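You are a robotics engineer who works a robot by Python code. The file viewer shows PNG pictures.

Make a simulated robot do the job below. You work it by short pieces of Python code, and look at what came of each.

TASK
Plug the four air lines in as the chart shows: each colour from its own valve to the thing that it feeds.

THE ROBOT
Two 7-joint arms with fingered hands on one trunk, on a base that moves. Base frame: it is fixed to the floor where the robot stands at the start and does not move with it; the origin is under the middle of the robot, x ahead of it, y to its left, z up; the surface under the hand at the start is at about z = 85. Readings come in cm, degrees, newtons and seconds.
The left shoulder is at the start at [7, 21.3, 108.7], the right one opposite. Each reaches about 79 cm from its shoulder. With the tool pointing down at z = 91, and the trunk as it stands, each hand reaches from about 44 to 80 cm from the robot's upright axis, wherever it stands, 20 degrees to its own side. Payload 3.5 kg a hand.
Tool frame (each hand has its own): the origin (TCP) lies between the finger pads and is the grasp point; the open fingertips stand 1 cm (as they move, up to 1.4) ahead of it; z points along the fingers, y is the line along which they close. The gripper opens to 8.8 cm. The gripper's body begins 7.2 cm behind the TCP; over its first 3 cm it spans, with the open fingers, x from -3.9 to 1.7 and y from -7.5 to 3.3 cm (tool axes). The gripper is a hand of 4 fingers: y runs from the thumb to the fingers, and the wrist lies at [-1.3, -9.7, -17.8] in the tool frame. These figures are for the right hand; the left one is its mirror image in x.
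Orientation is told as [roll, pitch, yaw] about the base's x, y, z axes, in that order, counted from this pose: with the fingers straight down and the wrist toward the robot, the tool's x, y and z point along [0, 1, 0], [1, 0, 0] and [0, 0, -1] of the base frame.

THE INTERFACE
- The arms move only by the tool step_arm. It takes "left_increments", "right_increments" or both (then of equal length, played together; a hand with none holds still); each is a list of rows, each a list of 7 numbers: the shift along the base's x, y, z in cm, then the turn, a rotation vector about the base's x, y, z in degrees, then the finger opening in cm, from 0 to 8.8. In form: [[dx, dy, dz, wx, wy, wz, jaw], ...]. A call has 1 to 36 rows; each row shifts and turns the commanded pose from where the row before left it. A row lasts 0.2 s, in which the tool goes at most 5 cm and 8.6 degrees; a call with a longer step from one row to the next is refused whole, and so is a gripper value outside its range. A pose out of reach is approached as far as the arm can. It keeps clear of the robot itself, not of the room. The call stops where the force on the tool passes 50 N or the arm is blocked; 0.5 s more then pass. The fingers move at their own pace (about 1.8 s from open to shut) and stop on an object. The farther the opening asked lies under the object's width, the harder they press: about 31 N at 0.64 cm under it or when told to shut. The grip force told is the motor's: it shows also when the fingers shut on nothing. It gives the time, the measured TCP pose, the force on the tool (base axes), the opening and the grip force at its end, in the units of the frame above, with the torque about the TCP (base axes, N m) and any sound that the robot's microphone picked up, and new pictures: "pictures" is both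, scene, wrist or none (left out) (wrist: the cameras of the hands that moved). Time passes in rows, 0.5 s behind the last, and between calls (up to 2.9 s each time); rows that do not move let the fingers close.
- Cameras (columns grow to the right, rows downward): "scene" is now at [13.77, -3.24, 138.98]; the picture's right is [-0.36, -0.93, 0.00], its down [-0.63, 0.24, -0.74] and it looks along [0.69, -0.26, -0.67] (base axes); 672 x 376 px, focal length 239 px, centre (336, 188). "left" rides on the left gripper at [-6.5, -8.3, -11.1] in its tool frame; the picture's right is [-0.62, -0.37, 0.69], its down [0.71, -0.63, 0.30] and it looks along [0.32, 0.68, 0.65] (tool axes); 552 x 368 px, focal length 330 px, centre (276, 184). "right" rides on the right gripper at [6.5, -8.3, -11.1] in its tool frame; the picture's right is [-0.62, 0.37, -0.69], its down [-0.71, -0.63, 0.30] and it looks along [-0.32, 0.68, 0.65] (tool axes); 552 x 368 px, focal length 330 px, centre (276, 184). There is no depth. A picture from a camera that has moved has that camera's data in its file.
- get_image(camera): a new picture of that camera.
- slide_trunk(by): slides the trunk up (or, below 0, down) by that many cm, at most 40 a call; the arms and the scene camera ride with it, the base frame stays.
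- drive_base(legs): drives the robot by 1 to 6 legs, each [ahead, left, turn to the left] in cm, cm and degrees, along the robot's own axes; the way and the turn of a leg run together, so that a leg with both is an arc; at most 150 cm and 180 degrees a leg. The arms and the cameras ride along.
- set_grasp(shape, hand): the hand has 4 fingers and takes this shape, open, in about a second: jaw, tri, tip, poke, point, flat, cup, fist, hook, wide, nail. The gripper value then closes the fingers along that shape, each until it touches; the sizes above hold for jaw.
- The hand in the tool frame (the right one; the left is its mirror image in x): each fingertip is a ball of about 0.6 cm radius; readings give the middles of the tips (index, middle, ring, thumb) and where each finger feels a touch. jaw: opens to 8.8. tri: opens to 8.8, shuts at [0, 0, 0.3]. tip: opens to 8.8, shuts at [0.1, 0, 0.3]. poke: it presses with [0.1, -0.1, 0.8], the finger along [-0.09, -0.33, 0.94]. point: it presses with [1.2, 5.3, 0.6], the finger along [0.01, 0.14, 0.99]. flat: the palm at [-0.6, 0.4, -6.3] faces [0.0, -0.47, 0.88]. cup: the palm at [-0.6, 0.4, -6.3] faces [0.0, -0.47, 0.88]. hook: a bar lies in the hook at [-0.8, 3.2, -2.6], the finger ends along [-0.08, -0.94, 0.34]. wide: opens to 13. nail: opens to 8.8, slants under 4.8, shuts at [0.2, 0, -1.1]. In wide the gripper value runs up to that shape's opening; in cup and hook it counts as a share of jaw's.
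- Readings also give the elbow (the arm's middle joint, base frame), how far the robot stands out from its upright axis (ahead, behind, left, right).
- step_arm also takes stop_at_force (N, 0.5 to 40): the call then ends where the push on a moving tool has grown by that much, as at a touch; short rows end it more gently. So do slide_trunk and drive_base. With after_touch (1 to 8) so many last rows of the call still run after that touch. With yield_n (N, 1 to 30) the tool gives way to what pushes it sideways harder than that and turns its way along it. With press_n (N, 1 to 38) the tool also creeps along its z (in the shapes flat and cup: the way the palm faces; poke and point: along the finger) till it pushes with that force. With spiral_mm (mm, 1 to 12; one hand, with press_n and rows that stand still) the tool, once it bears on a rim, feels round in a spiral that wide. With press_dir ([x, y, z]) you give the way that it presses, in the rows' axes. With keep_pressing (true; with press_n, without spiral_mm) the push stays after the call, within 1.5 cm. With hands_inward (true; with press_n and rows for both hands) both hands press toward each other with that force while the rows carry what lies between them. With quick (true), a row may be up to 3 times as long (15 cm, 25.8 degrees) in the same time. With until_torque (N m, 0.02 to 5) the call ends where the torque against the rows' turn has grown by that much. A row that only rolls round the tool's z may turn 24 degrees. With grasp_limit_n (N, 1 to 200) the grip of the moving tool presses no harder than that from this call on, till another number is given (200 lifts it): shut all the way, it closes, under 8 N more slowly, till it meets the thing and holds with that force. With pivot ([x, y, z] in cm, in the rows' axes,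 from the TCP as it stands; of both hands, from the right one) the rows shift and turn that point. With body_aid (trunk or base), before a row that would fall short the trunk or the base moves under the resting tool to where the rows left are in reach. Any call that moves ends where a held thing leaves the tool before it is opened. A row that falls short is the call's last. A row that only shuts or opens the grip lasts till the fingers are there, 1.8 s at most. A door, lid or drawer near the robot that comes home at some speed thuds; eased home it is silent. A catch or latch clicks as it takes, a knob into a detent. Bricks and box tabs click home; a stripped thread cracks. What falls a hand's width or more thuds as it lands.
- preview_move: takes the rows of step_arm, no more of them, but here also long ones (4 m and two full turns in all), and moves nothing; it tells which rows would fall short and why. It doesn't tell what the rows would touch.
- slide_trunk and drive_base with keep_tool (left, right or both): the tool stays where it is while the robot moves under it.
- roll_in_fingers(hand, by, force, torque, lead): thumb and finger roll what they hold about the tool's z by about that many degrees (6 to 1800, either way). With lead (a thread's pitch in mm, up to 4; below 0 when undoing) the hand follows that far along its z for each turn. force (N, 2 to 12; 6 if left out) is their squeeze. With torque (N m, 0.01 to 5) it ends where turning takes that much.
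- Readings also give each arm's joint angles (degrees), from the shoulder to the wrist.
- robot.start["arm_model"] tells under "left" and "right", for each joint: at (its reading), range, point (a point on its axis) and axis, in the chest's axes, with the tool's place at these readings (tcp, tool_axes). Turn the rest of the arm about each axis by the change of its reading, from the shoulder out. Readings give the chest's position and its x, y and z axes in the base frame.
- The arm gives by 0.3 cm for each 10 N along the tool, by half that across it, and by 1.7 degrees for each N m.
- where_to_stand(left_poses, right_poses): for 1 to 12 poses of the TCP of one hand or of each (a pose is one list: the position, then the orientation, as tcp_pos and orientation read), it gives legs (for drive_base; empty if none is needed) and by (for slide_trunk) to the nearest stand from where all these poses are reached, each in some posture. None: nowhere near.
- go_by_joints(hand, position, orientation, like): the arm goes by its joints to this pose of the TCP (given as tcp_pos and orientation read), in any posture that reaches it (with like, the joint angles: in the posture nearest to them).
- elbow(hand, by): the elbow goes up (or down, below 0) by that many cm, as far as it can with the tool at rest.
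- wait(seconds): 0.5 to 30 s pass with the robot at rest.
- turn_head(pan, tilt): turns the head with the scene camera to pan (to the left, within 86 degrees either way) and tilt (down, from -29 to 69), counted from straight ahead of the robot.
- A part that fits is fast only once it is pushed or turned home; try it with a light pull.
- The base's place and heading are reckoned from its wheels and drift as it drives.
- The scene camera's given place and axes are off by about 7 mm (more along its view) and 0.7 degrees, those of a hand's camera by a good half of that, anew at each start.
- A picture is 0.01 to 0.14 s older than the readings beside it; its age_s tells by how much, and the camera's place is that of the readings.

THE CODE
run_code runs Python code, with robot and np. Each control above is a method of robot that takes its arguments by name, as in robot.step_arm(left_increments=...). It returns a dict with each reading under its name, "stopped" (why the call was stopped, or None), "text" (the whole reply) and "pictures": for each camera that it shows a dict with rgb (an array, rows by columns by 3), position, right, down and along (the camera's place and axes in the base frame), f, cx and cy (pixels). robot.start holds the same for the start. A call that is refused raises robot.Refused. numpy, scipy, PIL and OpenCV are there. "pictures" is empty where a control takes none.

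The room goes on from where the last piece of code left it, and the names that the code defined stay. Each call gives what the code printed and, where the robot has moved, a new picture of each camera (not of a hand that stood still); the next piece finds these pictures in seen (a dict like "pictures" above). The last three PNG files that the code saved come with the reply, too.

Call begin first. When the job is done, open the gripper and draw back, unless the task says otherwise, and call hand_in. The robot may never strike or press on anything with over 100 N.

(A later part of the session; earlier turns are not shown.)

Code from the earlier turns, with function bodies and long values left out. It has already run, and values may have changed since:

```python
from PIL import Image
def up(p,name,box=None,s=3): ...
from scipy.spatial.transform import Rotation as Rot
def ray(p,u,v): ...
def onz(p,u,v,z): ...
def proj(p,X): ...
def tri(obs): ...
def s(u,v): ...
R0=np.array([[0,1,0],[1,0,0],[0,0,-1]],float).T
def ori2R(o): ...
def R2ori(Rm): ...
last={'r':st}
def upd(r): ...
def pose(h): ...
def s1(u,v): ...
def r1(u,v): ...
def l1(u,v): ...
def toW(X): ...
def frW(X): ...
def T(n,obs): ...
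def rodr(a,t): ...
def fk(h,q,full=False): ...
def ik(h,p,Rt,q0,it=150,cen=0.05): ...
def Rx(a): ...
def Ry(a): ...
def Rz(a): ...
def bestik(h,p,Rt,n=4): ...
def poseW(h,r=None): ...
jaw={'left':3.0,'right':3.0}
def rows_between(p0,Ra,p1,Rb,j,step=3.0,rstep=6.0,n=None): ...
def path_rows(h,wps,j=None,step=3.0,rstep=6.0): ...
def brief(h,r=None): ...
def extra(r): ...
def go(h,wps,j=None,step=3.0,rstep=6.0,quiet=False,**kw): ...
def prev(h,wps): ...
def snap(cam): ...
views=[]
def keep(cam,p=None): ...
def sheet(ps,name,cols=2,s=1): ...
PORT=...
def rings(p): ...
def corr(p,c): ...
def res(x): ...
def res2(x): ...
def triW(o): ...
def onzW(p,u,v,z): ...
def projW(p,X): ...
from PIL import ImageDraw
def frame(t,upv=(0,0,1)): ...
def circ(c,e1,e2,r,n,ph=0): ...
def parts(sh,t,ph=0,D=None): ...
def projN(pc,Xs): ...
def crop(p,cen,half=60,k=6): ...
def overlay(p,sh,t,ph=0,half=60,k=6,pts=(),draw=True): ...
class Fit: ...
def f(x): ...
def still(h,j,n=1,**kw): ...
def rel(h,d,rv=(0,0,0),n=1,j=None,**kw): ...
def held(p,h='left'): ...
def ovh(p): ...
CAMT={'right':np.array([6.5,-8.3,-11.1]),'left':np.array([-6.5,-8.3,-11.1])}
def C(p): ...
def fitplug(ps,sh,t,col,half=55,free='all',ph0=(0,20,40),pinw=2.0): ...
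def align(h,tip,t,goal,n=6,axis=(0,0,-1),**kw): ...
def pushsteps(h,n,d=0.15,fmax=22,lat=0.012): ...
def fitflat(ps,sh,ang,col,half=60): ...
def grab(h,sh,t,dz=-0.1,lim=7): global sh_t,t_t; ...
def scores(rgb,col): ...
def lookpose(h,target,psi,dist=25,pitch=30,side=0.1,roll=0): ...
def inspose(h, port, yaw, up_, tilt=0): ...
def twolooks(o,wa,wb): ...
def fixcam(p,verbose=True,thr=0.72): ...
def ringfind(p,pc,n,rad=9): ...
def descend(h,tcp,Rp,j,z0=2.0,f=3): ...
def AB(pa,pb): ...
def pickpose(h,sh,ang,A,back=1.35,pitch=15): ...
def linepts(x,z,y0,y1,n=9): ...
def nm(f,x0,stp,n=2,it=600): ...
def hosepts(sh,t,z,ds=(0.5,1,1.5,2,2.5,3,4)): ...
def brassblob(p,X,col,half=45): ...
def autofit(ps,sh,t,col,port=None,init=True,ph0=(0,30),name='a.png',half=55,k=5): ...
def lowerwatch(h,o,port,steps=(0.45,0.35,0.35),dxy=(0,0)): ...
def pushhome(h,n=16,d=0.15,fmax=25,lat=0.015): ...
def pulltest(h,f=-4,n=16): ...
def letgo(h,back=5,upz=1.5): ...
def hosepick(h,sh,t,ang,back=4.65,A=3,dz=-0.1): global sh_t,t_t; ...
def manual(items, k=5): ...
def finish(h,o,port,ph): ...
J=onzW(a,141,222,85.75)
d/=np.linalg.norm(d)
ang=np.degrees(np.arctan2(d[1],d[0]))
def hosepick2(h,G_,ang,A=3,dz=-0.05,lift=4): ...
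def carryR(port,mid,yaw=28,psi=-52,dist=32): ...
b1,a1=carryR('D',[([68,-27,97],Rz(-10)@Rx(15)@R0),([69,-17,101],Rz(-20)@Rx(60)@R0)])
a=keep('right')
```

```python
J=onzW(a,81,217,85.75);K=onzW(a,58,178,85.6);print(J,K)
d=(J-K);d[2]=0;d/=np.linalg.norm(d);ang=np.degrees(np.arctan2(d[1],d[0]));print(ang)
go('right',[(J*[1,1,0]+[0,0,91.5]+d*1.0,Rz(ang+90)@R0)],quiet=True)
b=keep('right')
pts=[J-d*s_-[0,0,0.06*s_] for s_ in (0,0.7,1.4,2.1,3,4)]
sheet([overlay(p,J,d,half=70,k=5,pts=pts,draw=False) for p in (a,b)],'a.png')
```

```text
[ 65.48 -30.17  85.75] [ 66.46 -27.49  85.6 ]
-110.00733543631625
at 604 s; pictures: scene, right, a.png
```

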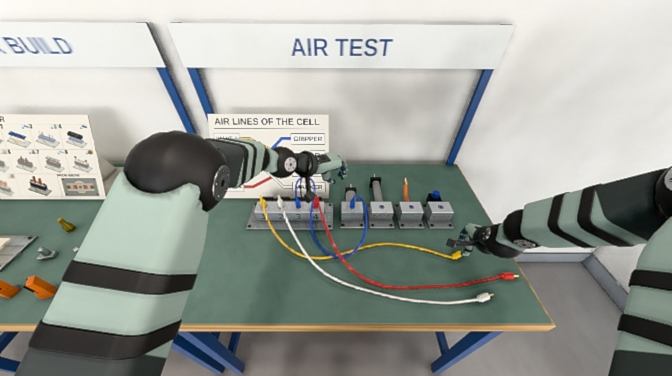

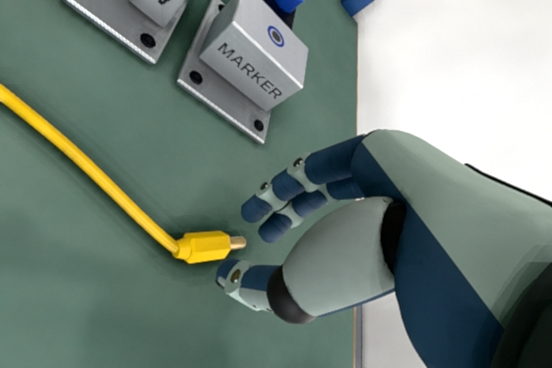

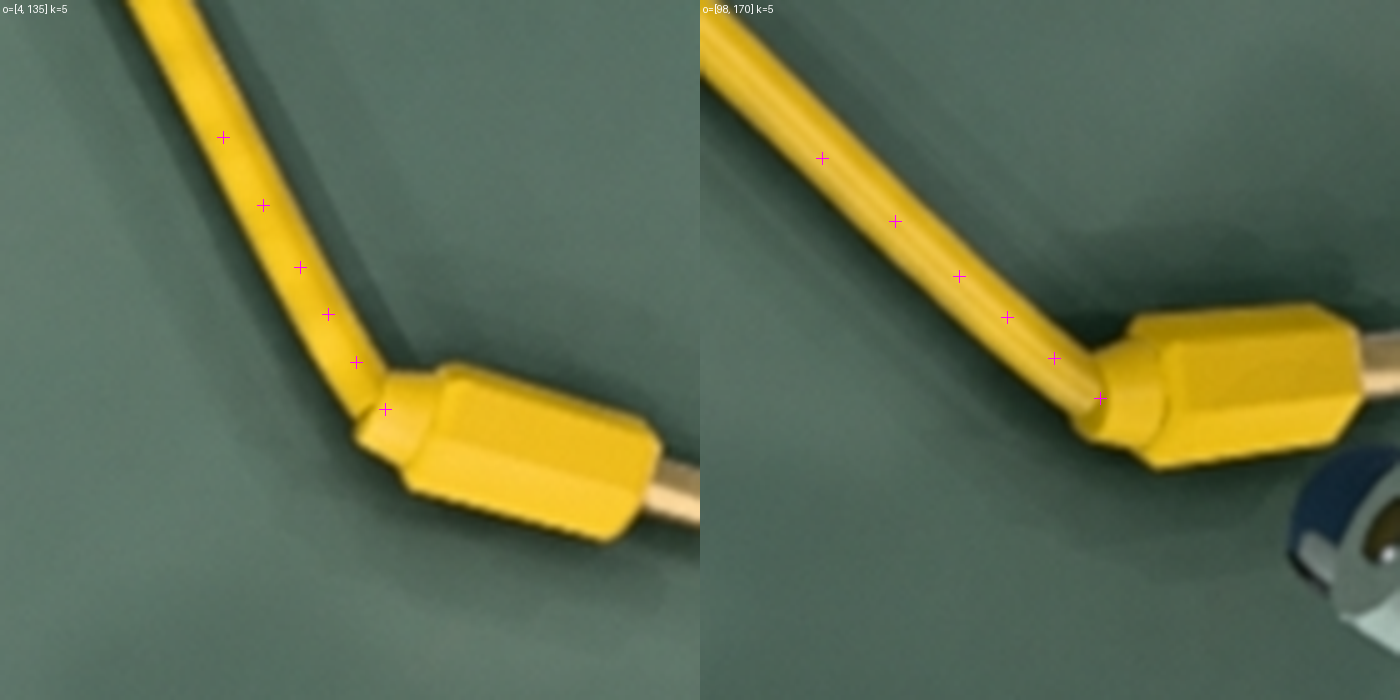

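```python
def gap(h):
    f=np.array(last['r'][h+'_fingertips']);print('gaps',np.round([f[0,1]-f[3,1],f[1,1]-f[3,1]],2),f[[0,1,3]].tolist())
def hosepick2(h,G_,ang,A=1,dz=-0.1,lift=4):
    t=np.array([np.cos(np.radians(ang)),np.sin(np.radians(ang)),0])
    tcp,Rp=pickpose(h,G_,ang,A,back=0,pitch=0);tcp[2]=86.1
    go(h,[(tcp+[0,0,3.5],Rp)],j=1.8,quiet=True)
    go(h,[(tcp+[0,0,1.6],Rp)],quiet=True)
    r=go(h,[(tcp+[0,0,-0.7],Rp)],step=0.2,stop_at_force=3)
    p,_=poseW(h);e=tcp-p
    rel(h,[0.6*e[0],0.6*e[1],dz])
    for i in range(4):
        r=still(h,0,4,grasp_limit_n=8);gap(h)
        if r[h+'_grip_force']>7.3: break
    a0=keep(h)
    r=rel(h,np.array([0,0,lift])-0.3*t,n=10);gap(h)
    a1=keep(h)
    sheet([a0,a1],'a.png',2,1.3)
hosepick2('right',J-d*1.55,ang,lift=2.5)
```

```text
right p [ 66.29 -28.65  86.09] ori [ -1.2   0.  -20.1] F [ 0.02 -0.85  1.4 ] M [-0.01 -0.01 -0.02] w 1.85 g 0.0 q [122.  24.   3. 107.  14.  24.  -3.] stop stopped in row 12 (right hand): the force on the tool changed by as much as was asked; the commanded pose now lies on the row's line, as far along as the tool got
   > right_touch: [[1.17, 1.48, 0.97], -, -, -]
   > stopped in row 12 (right hand): the force on the tool changed by as much as was asked; the commanded pose now lies on the row's line, as far along as the tool got
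right p [ 66.03 -28.65  86.03] ori [ -1.2   0.  -20.1] F [-0.06  0.41  2.  ] M [ 0.03  0.03 -0.04] w 1.96 g 0.0 q [122.  24.   2. 107.  14.  25.  -3.] stop None
   > right_touch: [-, -, -, [0.26, -1.83, 0.96]]
right p [ 66.13 -28.71  86.26] ori [ -1.1  -0.2 -20.1] F [ 0.73 -0.46  5.2 ] M [ 0.04 -0.04  0.02] w 0.0 g 8.1 q [122.  24.   2. 107.  14.  24.  -3.] stop None
   > left_mean force: [-0.09, -0.04, 0.05]
   > right_mean force: [-0.15, 0.28, 3.34]
   > right_touch: [-, [-0.81, 0.13, 1.23], -, -]
gaps [1.44 1.32] [[0.93, 0.34, 0.49], [-0.53, 0.22, 0.55], [0.12, -1.1, 0.4]]
right p [ 66.34 -28.35  88.49] ori [ -1.1   0.  -20. ] F [ 0.21 -0.78  0.3 ] M [-0.    0.01 -0.02] w 0.0 g 7.2 q [127.  23.   2. 109.  16.  22.  -2.] stop None
gaps [1.31 1.26] [[0.7, 0.19, 0.28], [-0.72, 0.14, 0.49], [-0.02, -1.12, 0.49]]
at 614 s; pictures: scene, right, a.png
```

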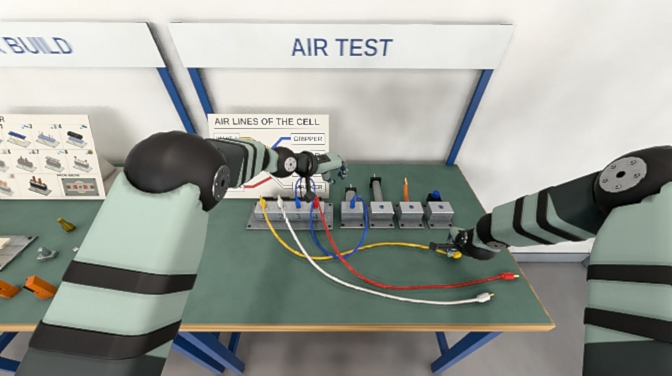

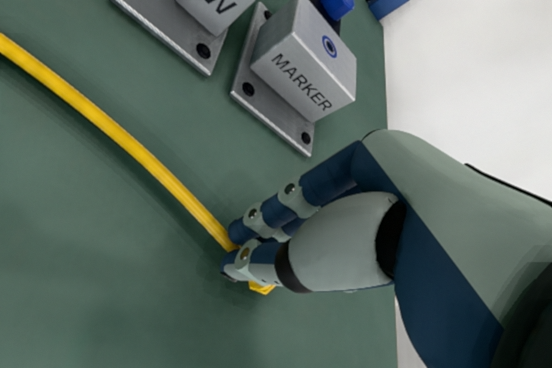

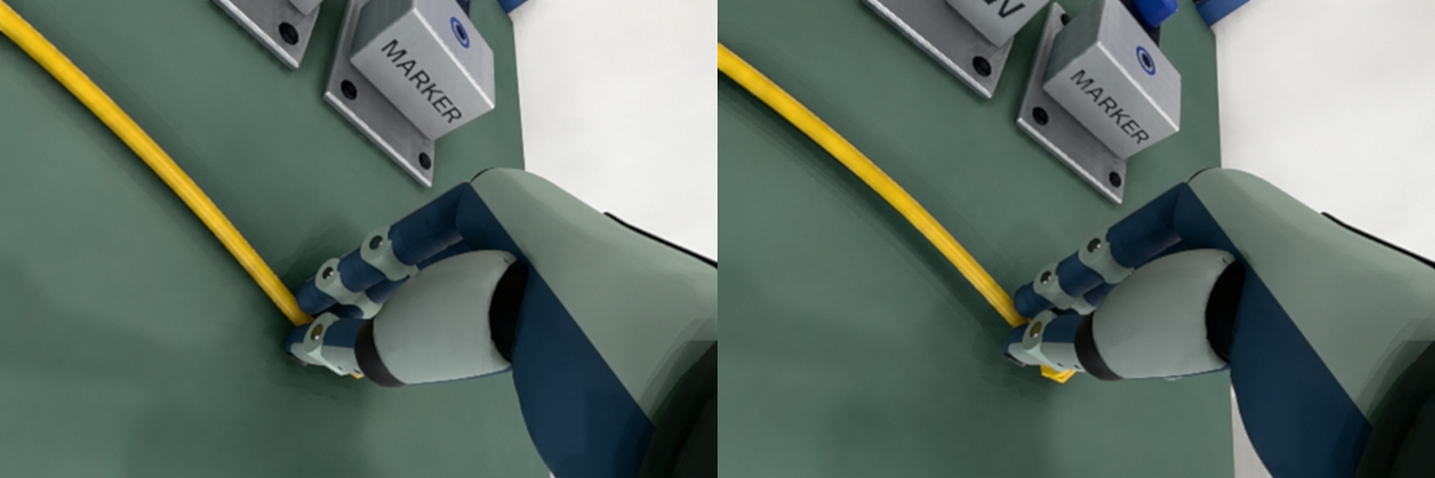

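```python
print(poseW('right'), poseW('left'))
print(gap('right'))
```

```text
(array([ 66.34, -28.35,  88.49]), array([[ 0.34,  0.94, -0.01],
       [ 0.94, -0.34, -0.02],
       [-0.02,  0.  , -1.  ]])) (array([ 79.42,   4.56, 105.05]), array([[ 0.81,  0.49,  0.33],
       [ 0.57, -0.79, -0.23],
       [ 0.15,  0.37, -0.92]]))
gaps [1.31 1.26] [[0.7, 0.19, 0.28], [-0.72, 0.14, 0.49], [-0.02, -1.12, 0.49]]
None
at 614 s; pictures: none, as the robot has not moved
```

```python
r=rel('right',[0,0.6,3.5],n=8);gap('right');print(poseW('right')[0],toW(r['right_force']))
a=keep('right');s=keep('scene')
sheet([a,s],'a.png',2,1.3)
```

```text
right p [ 66.15 -27.89  92.11] ori [ -1.1  -0.1 -20. ] F [-0.82  0.42  0.  ] M [-0.02 -0.01  0.03] w 0.0 g 8.3 q [134.  22.   2. 112.  18.  19.  -1.] stop None
gaps [0.93 1.2 ] [[0.76, -0.06, 0.16], [-0.52, 0.21, 0.49], [0.05, -0.99, 0.34]]
[ 66.15 -27.89  92.11] [-0.82  0.42  0.  ]
at 616 s; pictures: scene, right, a.png
```

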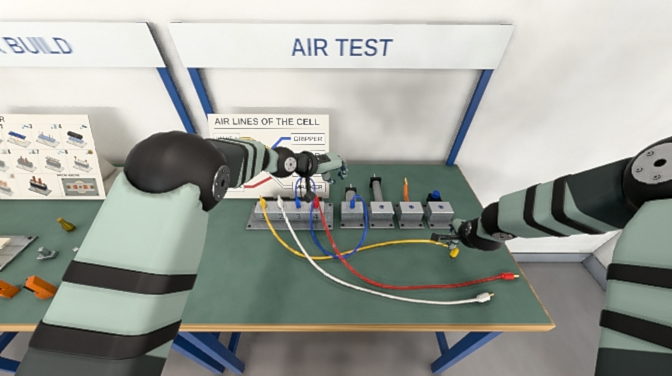

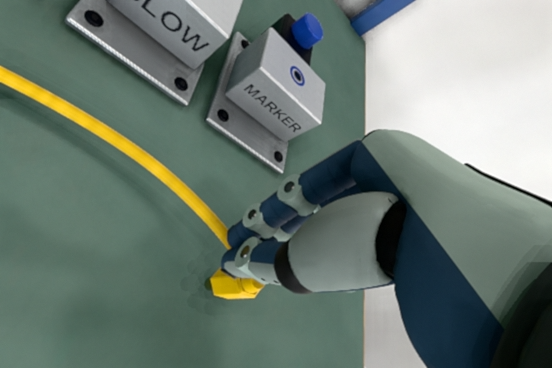

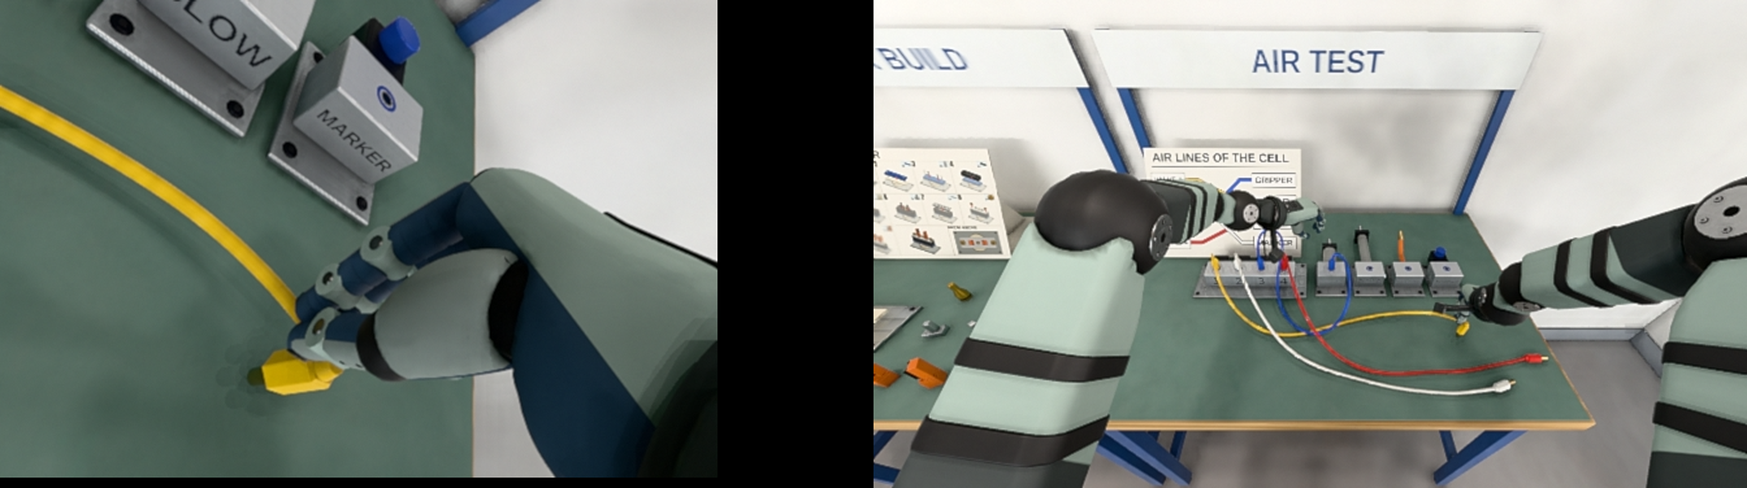

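```python
b=keep('left')
p,Rm=poseW('right')
print(last['r']['text'])
ims=[overlay(q,p,[0,0,-1],half=hf,k=k,draw=False) for q,hf,k in ((a,60,6),(b,40,9))]
sheet(ims,'a.png',2)
```

```text
time: 615.7
left_tcp_pos: [75.29, -25.65, 105.06]
left_orientation: [9.1, -21.8, -80.2]
left_force: [0.7, 0.2, 0.2]
left_moment: [0.01, 0.02, -0.02]
left_width: 1.4
left_grip_force: 0.0
left_shape: tri
left_fingertips: [[-0.68, 1.34, 0.31], [0.71, 1.29, 0.28], [2.17, -0.6, -4.69], [-0.04, -1.41, 0.25]]
left_joint angles: [125.0, -10.2, -5.2, 73.6, -43.3, 4.4, -29.7]
left_elbow: [51.14, 2.4, 133.54]
right_tcp_pos: [50.8, -50.73, 92.11]
right_orientation: [-1.1, -0.1, -42.1]
right_force: [-0.6, 0.7, 0.0]
right_moment: [-0.02, 0.0, 0.03]
right_width: 0.0
right_grip_force: 8.3
right_shape: tri
right_fingertips: [[0.76, -0.06, 0.16], [-0.52, 0.21, 0.49], [-2.0, -0.32, -5.48], [0.05, -0.99, 0.34]]
right_joint angles: [133.5, 22.5, 1.9, 112.2, 18.0, 18.7, -1.4]
right_elbow: [29.66, -41.39, 135.9]
right joints allow a turn about the tool's z of: [230.0, -230.0]
trunk travel left (down, up): [-75.6, 8.4]
robot x, y, heading: [14.91, -0.55, -22.1]
stands out: [68.6, 26.5, 27.3, 39.0]
chest position: [15.3, -0.79, 119.31]
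chest axes: [[0.9271, -0.3749, -0.0037], [0.3749, 0.9271, 0.0009], [0.0031, -0.0022, 1.0]]
head pan, tilt: [-0.1, 42.0]
at 620 s; pictures: a.png
```

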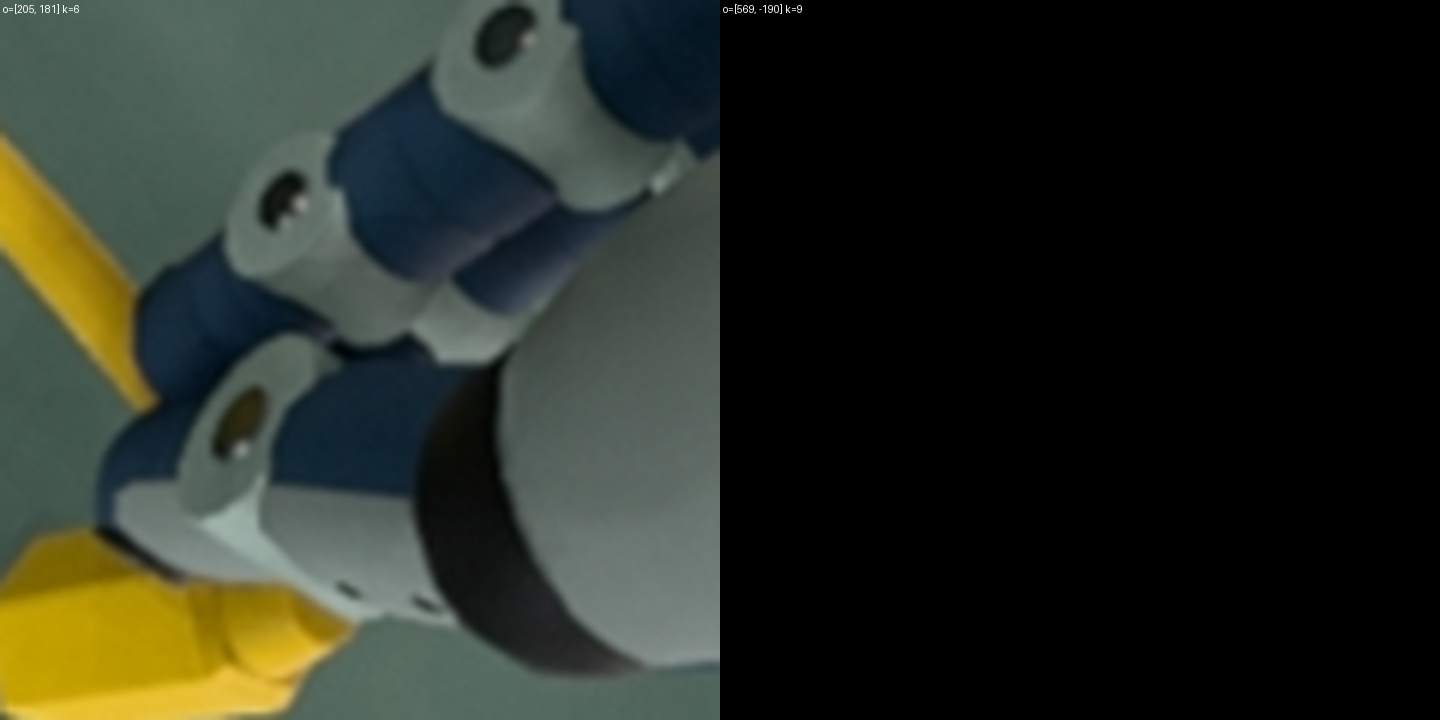

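```python
rv=[(i,v) for i,v in enumerate(views) if v['cam']=='right']
print(len(rv))
ims=[]
for i,v in rv[-40:]:
    im=Image.fromarray(np.asarray(v['rgb']).astype(np.uint8)).crop((185,205,305,315)).resize((240,220),Image.LANCZOS)
    d=ImageDraw.Draw(im);d.text((2,2),f"{i} z={v['tcp'][0][2]:.1f}",fill=(255,255,255))
    ims.append(np.array(im))
sheet(ims,'a.png',8)
```

```text
84
at 620 s; pictures: a.png
```

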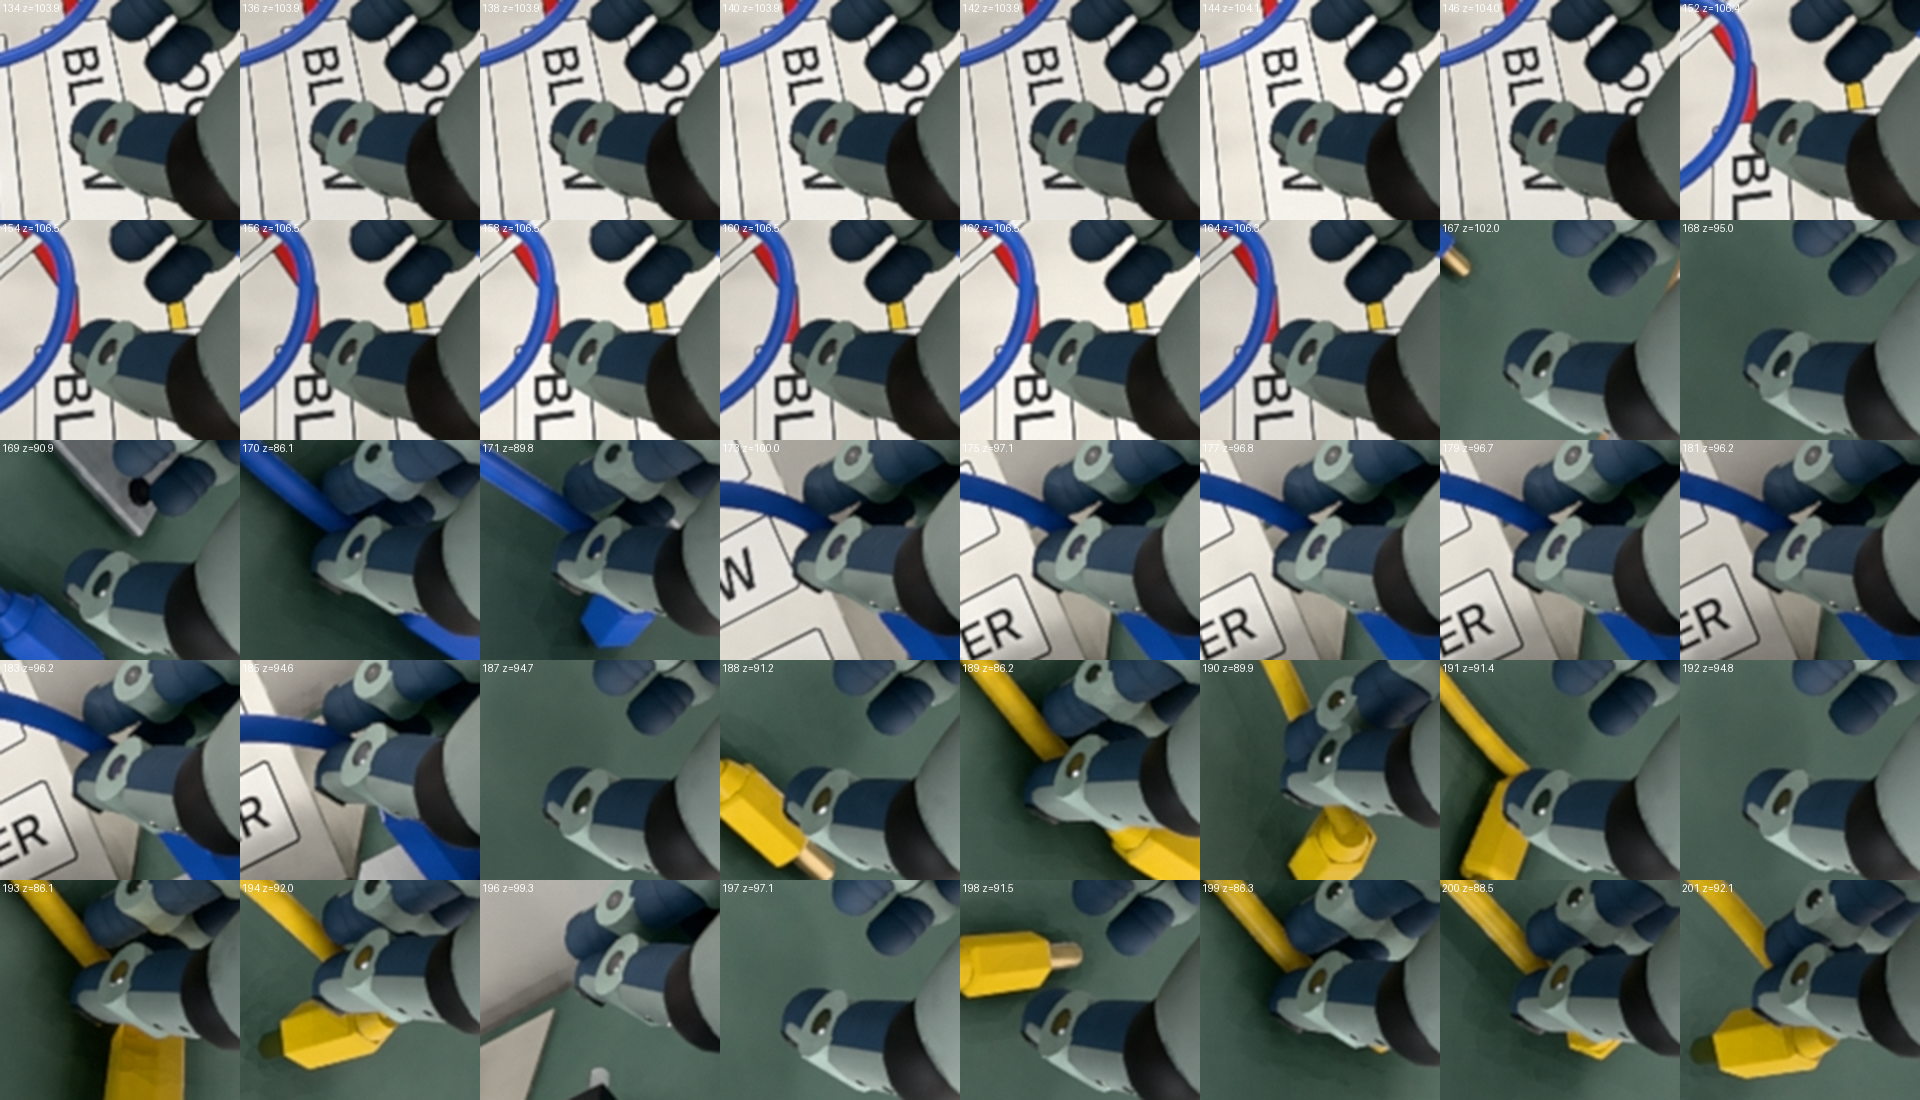

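```python
r=rel('right',[0,0,-1.0],n=4);gap('right')
w1=lookpose('left',np.array([66,-29,88.5]),-92,33,pitch=22,roll=10,side=0.05);print(w1[0], w1[0]+w1[1]@CAMT['left'])
p,Rm=poseW('right');print('right cam',p+Rm@CAMT['right'])
prev('left',[(np.array([77,-3,107]),w1[1]),w1])
```

```text
right p [ 65.92 -27.94  91.1 ] ori [ -1.1  -0.1 -20. ] F [-0.52  0.22  0.2 ] M [-0.01  0.03 -0.02] w 0.0 g 7.8 q [132.  23.   2. 112.  17.  20.  -2.] stop None
gaps [0.93 1.2 ] [[0.76, -0.06, 0.16], [-0.52, 0.21, 0.49], [0.05, -0.99, 0.34]]
[ 73.49 -14.74 101.69] [ 67.04  -2.3  107.87]
right cam [ 60.39 -18.79 102.06]
every row is in reach
left fingertips at the last pose, as now bent (base frame): [[61.3, -42.2, 101.8], [62.5, -42.8, 102.0], [64.9, -40.0, 106.1], [63.2, -40.4, 100.9]]
at 622 s; pictures: scene, right
```

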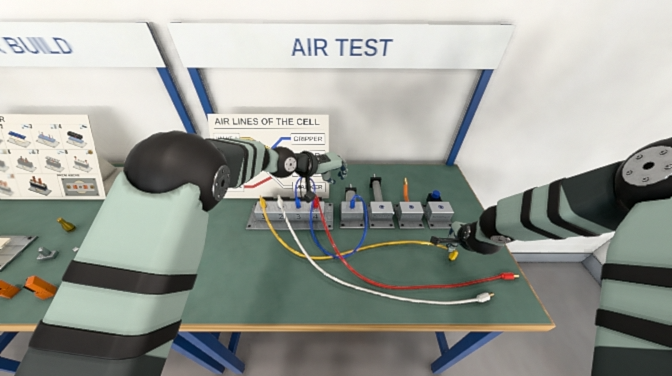

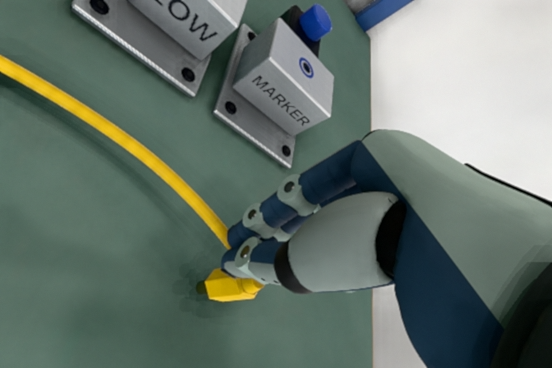

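```python
go('left',[(np.array([77,-3,107]),w1[1]),w1],step=2)
upd(robot.wait(seconds=1.0))
b=fixcam(keep('left'));a=fixcam(keep('right'))
p,Rm=poseW('right');print(p)
sh0=p-1.5*Rm[:,0]+[0,0,-3.7]
ims=[overlay(q,sh0+[0,0,1],[0,0,-1],half=hf,k=k,draw=False) for q,hf,k in ((b,50,8),(a,66,6))]
sheet(ims,'a.png',2)
```

```text
left p [ 73.54 -14.92 101.71] ori [  8.5 -22.1 -98.1] F [-0.41 -0.06 -0.5 ] M [ 0.   -0.01  0.  ] w 1.4 g 0.1 q [ 91. -17.  51.  20. -13. -55. -78.] stop None
left [('B', [-0.8, 1.2], 0.93)]
right [('M', [-1.6, -0.4], 0.91)]
[ 66.02 -27.97  91.2 ]
at 627 s; pictures: scene, left, a.png
```

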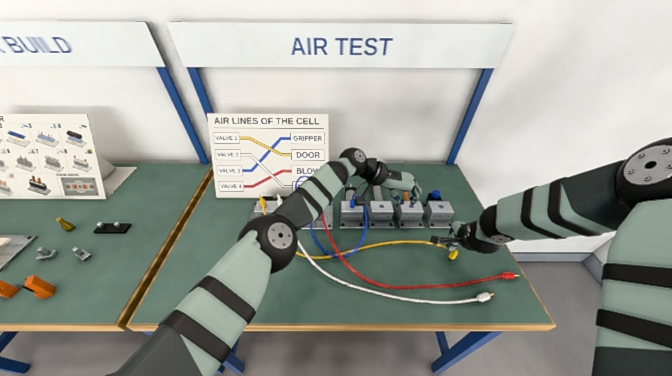

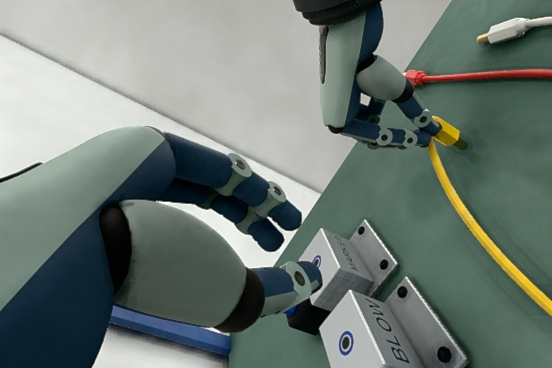

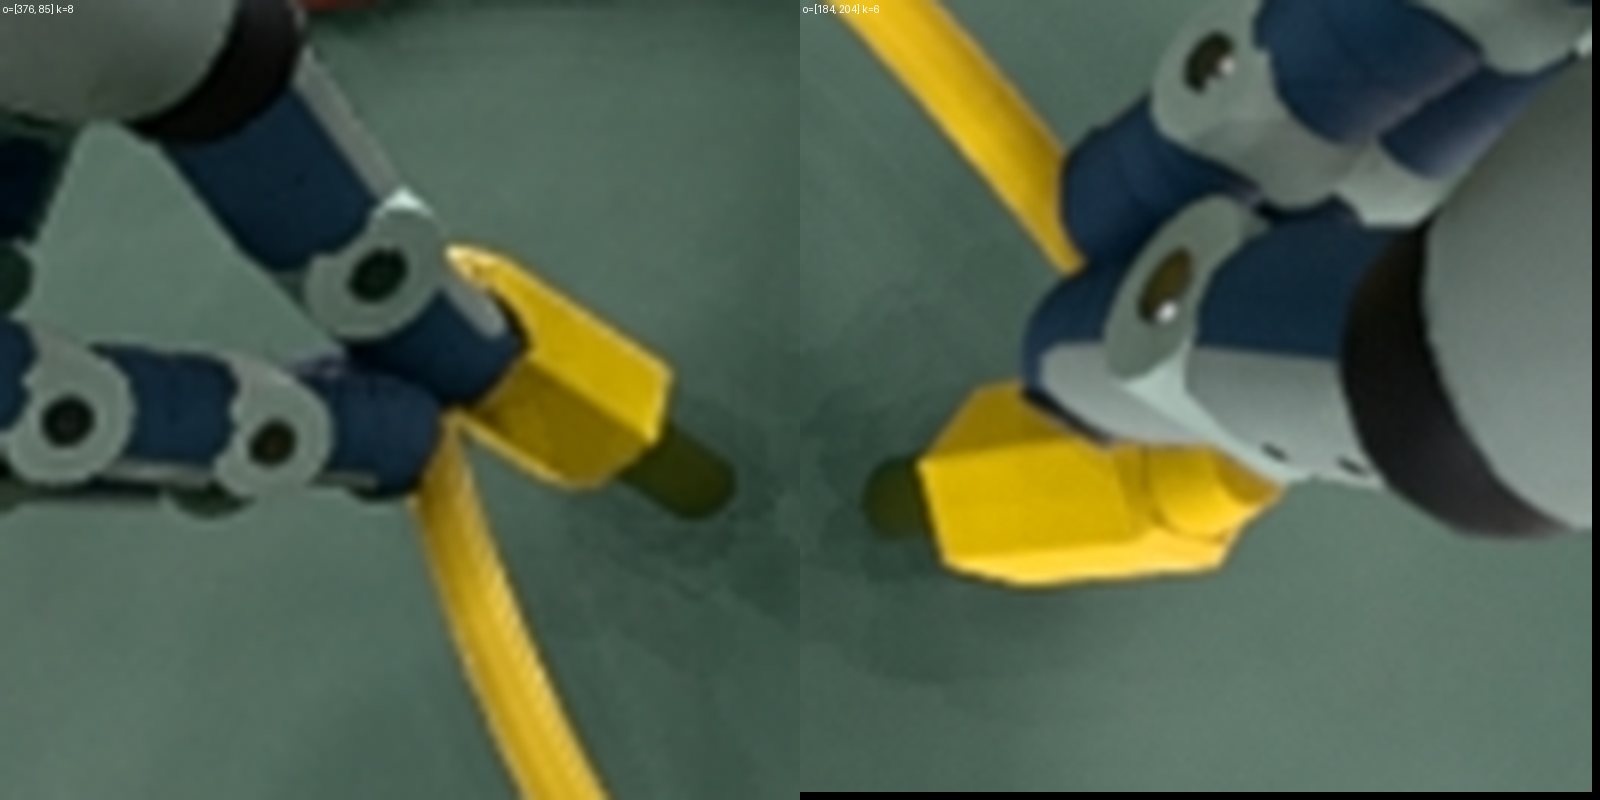

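```python
X,e=triW([(b,376+712/8,85+490/8),(a,184+85/6,204+497/6)]);print('tip',X,e)
s_,t_,ph=fitplug([b,a],X+[0,0,1.6],np.array([0,0,-1.]),'yellow',ph0=(0,30));print(s_,t_,ph,'tip',s_+1.6*t_,'J',s_-3.25*t_)
J=s_-3.25*t_
print('J in tool',Rm.T@(J-p))
sheet([overlay(q,s_,t_,ph,half=hf,k=k,pts=[J]) for q,hf,k in ((b,50,8),(a,66,6))],'a.png',2)
# hose centre line from both views
def ycent(q,box):
    im=np.asarray(q['rgb']).astype(float);m=(im[...,0]>140)&(im[...,1]>110)&(im[...,2]<0.6*im[...,1])
    return m
ma=ycent(a,None);mb=ycent(b,None)
from scipy import ndimage as ndi
da=ndi.distance_transform_edt(ma);db=ndi.distance_transform_edt(mb)
pa=[(u,np.mean(np.nonzero(ma[:255,u])[0])) for u in (218,210,200,190,175,160,140,110,80,40) if ma[:255,u].any()]
pb=np.array([(np.mean(np.nonzero(mb[v,420:])[0])+420,v) for v in range(150,305) if mb[v,420:].any()])
for u,v in pa:
    best=min(((triW([(a,u,v),(b,*q)]),tuple(q)) for q in pb),key=lambda z:np.max(np.abs(z[0][1])))
    print((u,round(v,1)),np.round(best[1]),best[0][0],'tool',Rm.T@(best[0][0]-p))
```

```text
tip [ 64.66 -28.57  86.04] [[-0.6, 0.2], [-0.7, 0.5]]
[ 64.72 -28.94  87.38] [ 0.06 -0.09 -0.99] 13.775600824533486 tip [ 64.81 -29.09  85.79] J [ 64.54 -28.64  90.61]
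J in tool [-1.13 -1.17  0.61]
(218, np.float64(227.5)) [434. 152.] [ 66.52 -26.48  89.91] tool [ 1.59 -0.04  1.26]
(210, np.float64(218.5)) [434. 152.] [ 66.51 -25.65  90.49] tool [ 2.36 -0.33  0.67]
(200, np.float64(206.5)) [436. 161.] [ 66.98 -25.18  90.15] tool [ 2.97 -0.05  0.99]
(190, np.float64(196.0)) [439. 169.] [ 67.37 -24.69  89.87] tool [3.56 0.15 1.26]
(175, np.float64(181.0)) [444. 179.] [ 67.81 -23.88  89.65] tool [4.48 0.28 1.46]
(160, np.float64(167.5)) [449. 191.] [ 68.31 -23.18  89.19] tool [5.32 0.52 1.91]
(140, np.float64(151.5)) [456. 201.] [ 68.6  -22.12  89.1 ] tool [6.41 0.42 1.98]
(110, np.float64(129.0)) [469. 220.] [ 69.16 -20.71  88.56] tool [7.94 0.47 2.49]
(80, np.float64(109.5)) [483. 238.] [ 69.58 -19.38  88.06] tool [9.34 0.41 2.96]
(40, np.float64(85.0)) [503. 261.] [ 69.98 -17.71  87.53] tool [11.06  0.21  3.45]
at 627 s; pictures: a.png
```

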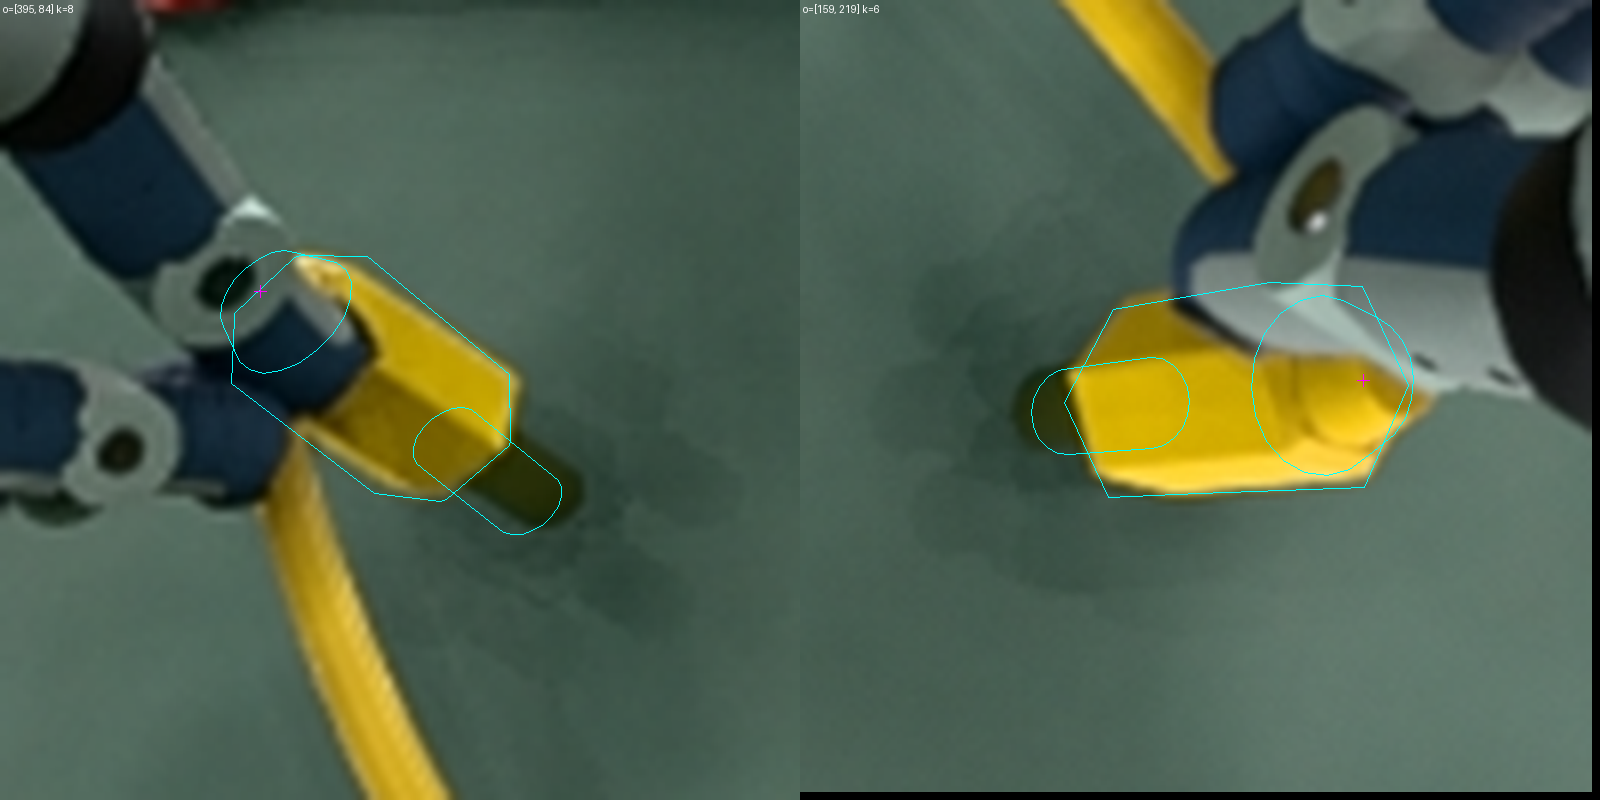

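```python
p,Rm=poseW('right')
PP=np.array([-0.23,-0.39,0.7])
J=np.array([64.55,-28.72,90.7]);Jt=Rm.T@(J-p)
ax=Rz(-35)@np.array([1,0,0.])
R1=Rot.from_rotvec(ax*-12,degrees=True).as_matrix()@Rm
J1=J.copy();J1[2]=89.87
p1=J1-R1@Jt;print(p1)
go('right',[(p1+[0,0,0.6],R1),(p1,R1)],step=0.25,rstep=2);gap('right')
upd(robot.wait(seconds=0.5))
b=fixcam(keep('left'));a=fixcam(keep('right'))
sheet([overlay(q,J1-[0,0,3.25],[0,0,-1],ph,half=hf,k=k,pts=[J1]) for q,hf,k in ((b,50,8),(a,66,6))],'a.png',2)
```

```text
[ 66.06 -27.91  90.06]
right p [ 66.12 -27.73  89.92] ori [-12.5   2.7 -20.2] F [-0.93  0.16  1.7 ] M [-0.02  0.02 -0.01] w 0.0 g 7.8 q [127.  13.   5. 107.  28.  14.   4.] stop None
gaps [0.77 1.2 ] [[0.65, -0.22, 0.25], [-0.52, 0.21, 0.49], [0.01, -0.99, 0.46]]
left [('B', [-0.6, 1.0], 0.93)]
right [('M', [-0.8, -1.0], 0.8)]
at 630 s; pictures: scene, right, a.png
```

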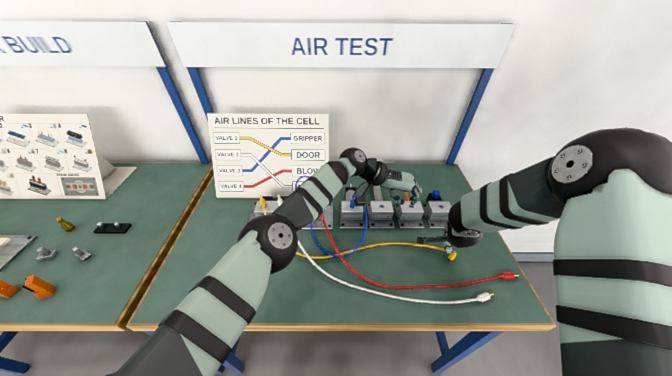

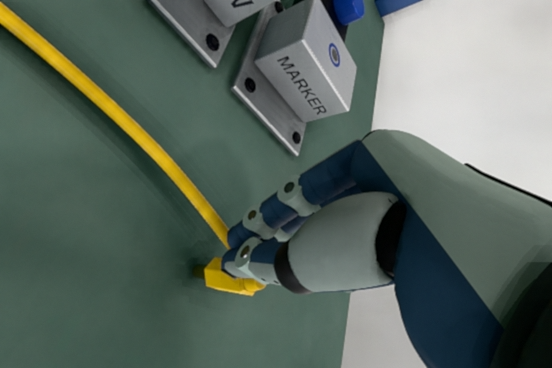

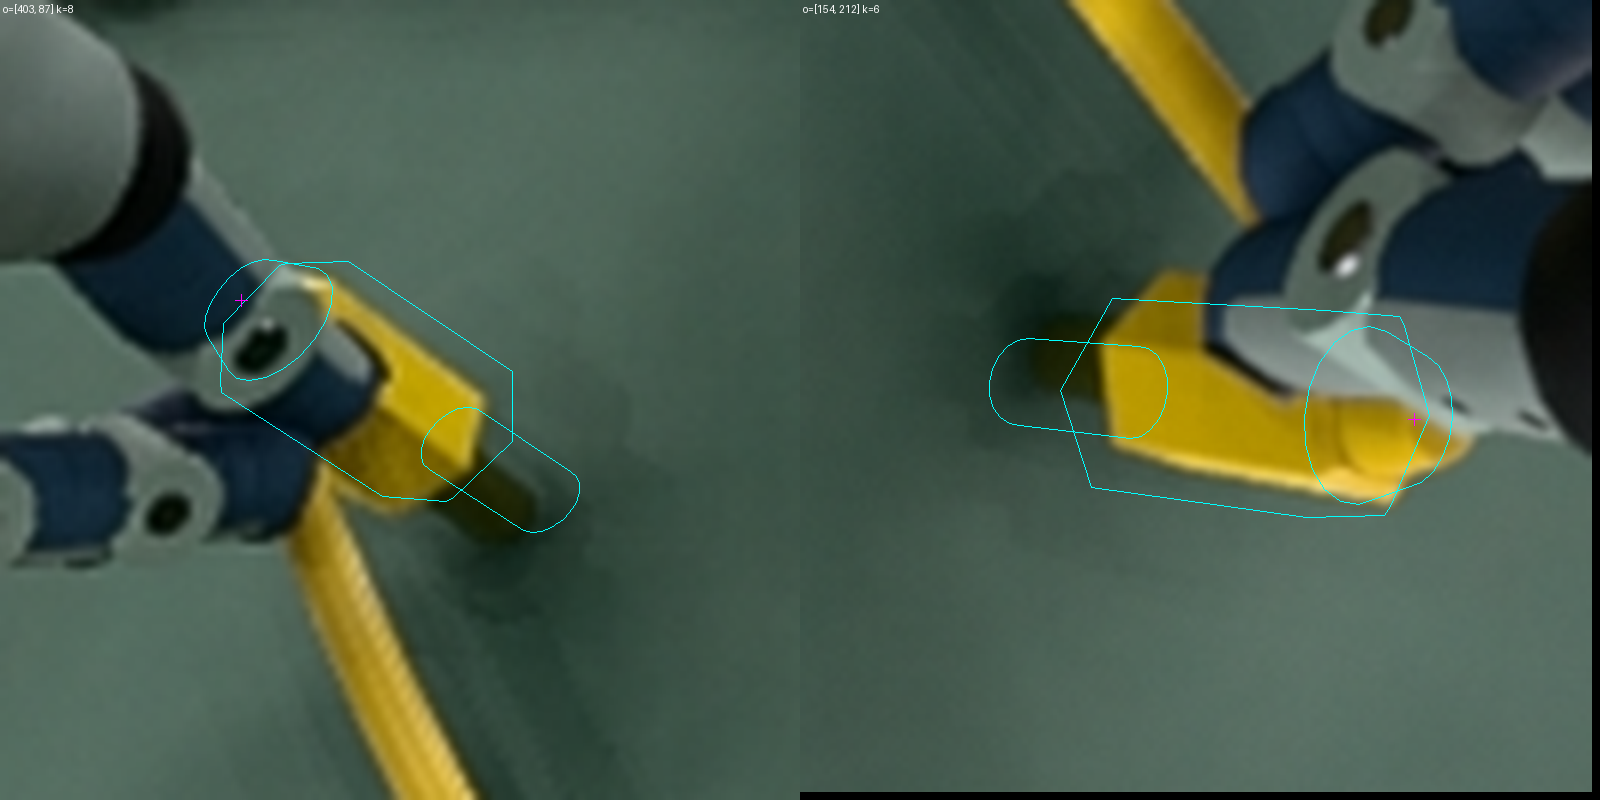

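```python
X,e=triW([(b,403+508/8,87+522/8),(a,154+252/6,212+352/6)]);print('tip',X,e)
Xo=onzW(b,403+508/8,87+522/8,85.1);print(Xo,onzW(a,154+252/6,212+352/6,85.1))
s_,t_,ph=fitplug([b,a],X+[0,0,1.5],np.array([0.1,0,-1.]),'yellow',ph0=(0,30),pinw=0);print(s_,t_,ph,'tip',s_+1.6*t_,'J',s_-3.25*t_)
p,Rm=poseW('right');print(p)
sh,t=X-1.5*np.array([0.1,0.04,-1.]),np.array([0.1,0.04,-1.])
sheet([overlay(q,s_,t_,ph,half=hf,k=k,pts=[s_-3.25*t_]) for q,hf,k in ((b,50,8),(a,66,6))]+[overlay(q,sh,t,ph,half=hf,k=k,pts=[sh-3.25*t]) for q,hf,k in ((b,50,8),(a,66,6))],'a.png',2,0.7)
```

```text
tip [ 64.91 -28.92  85.13] [[0.4, -0.1], [0.5, -0.2]]
[ 64.93 -28.99  85.1 ] [ 64.9  -28.92  85.1 ]
[ 65.09 -31.47  84.78] [ 0.11 -0.74 -0.66] -18.764835810139967 tip [ 65.27 -32.66  83.72] J [ 64.72 -29.06  86.92]
[ 66.13 -27.75  89.9 ]
at 630 s; pictures: a.png
```

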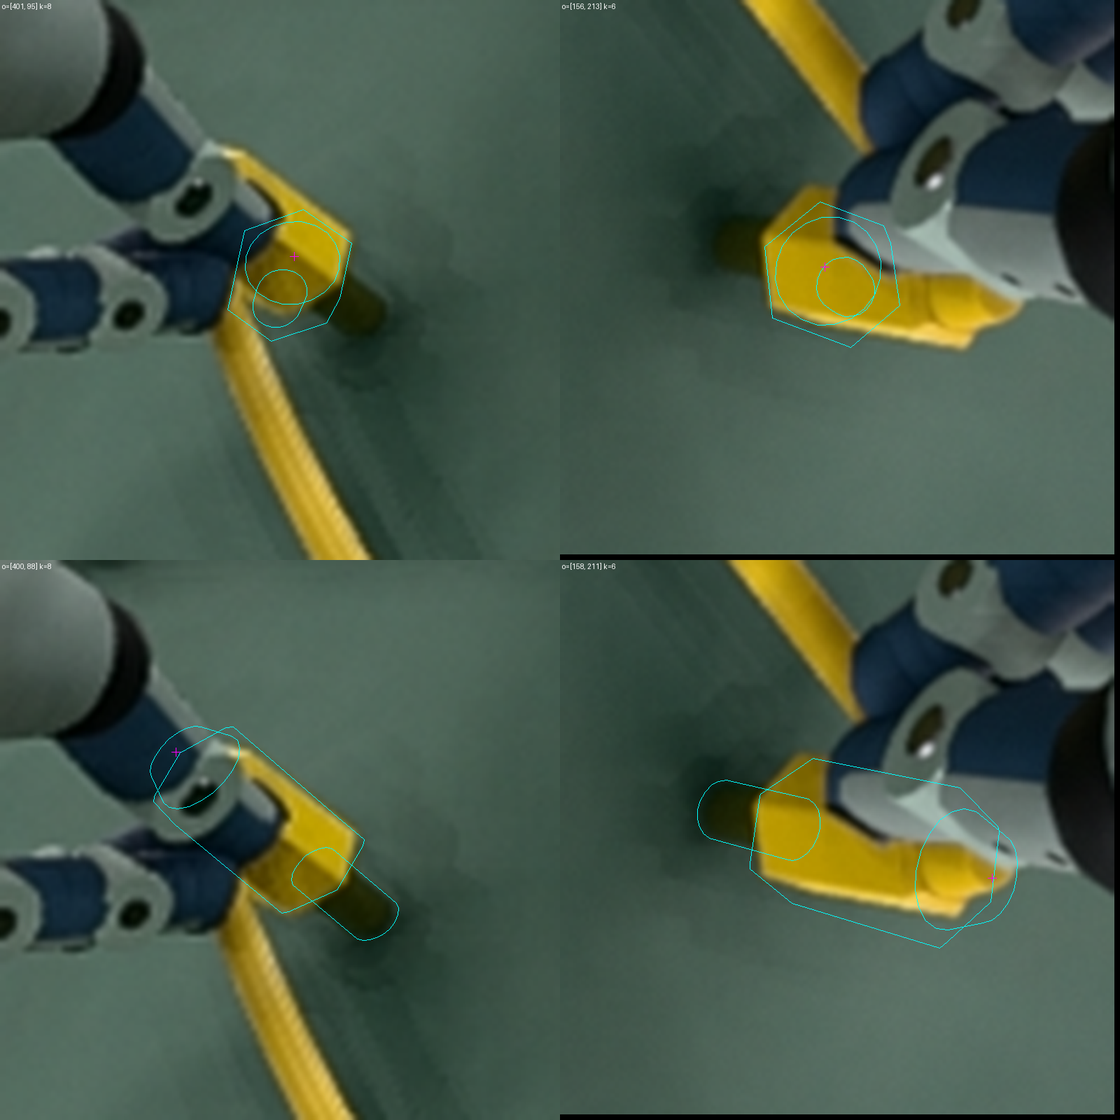

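```python
J=np.array([64.7,-28.75,89.85]);R2=Rz(-33)@Rx(-22)@R0;u=R2[:,0]
p2=J+2.0*u-R2@np.array([0,-0.05,0.0]);print(p2)
p,Rm=poseW('right')
jaw['right']=1.3
rows=[[*map(float,frW(-0.15*Rm[:,1])),0,0,0,1.3]]+[[0,0,0,0,0,0,1.3]]
rr=path_rows('right',[(p2+0.15*Rm[:,1],R2)],None,0.3,4)
r=upd(robot.step_arm(right_increments=rows+rr));brief('right');gap('right')
b=fixcam(keep('left'));a=fixcam(keep('right'))
sheet([overlay(q,J-[0,0,3.25],[0,0,-1],ph,half=hf,k=k,pts=[J,J+2*u,J+4*u],draw=False) for q,hf,k in ((b,50,8),(a,66,6))],'a.png',2)
```

```text
[ 65.75 -27.22  89.1 ]
right p [ 65.89 -27.37  89.01] ori [-21.9   0.3 -33.1] F [-0.21  0.78  0.2 ] M [0.04 0.02 0.02] w 1.41 g 0.0 q [120.   2.   9. 100.  44.   4.  20.] stop None
gaps [2.47 2.65] [[0.69, 1.16, 0.37], [-0.73, 1.34, 0.32], [0.0, -1.31, 0.22]]
left [('B', [-0.8, 1.4], 0.93)]
right []
at 631 s; pictures: scene, right, a.png
```

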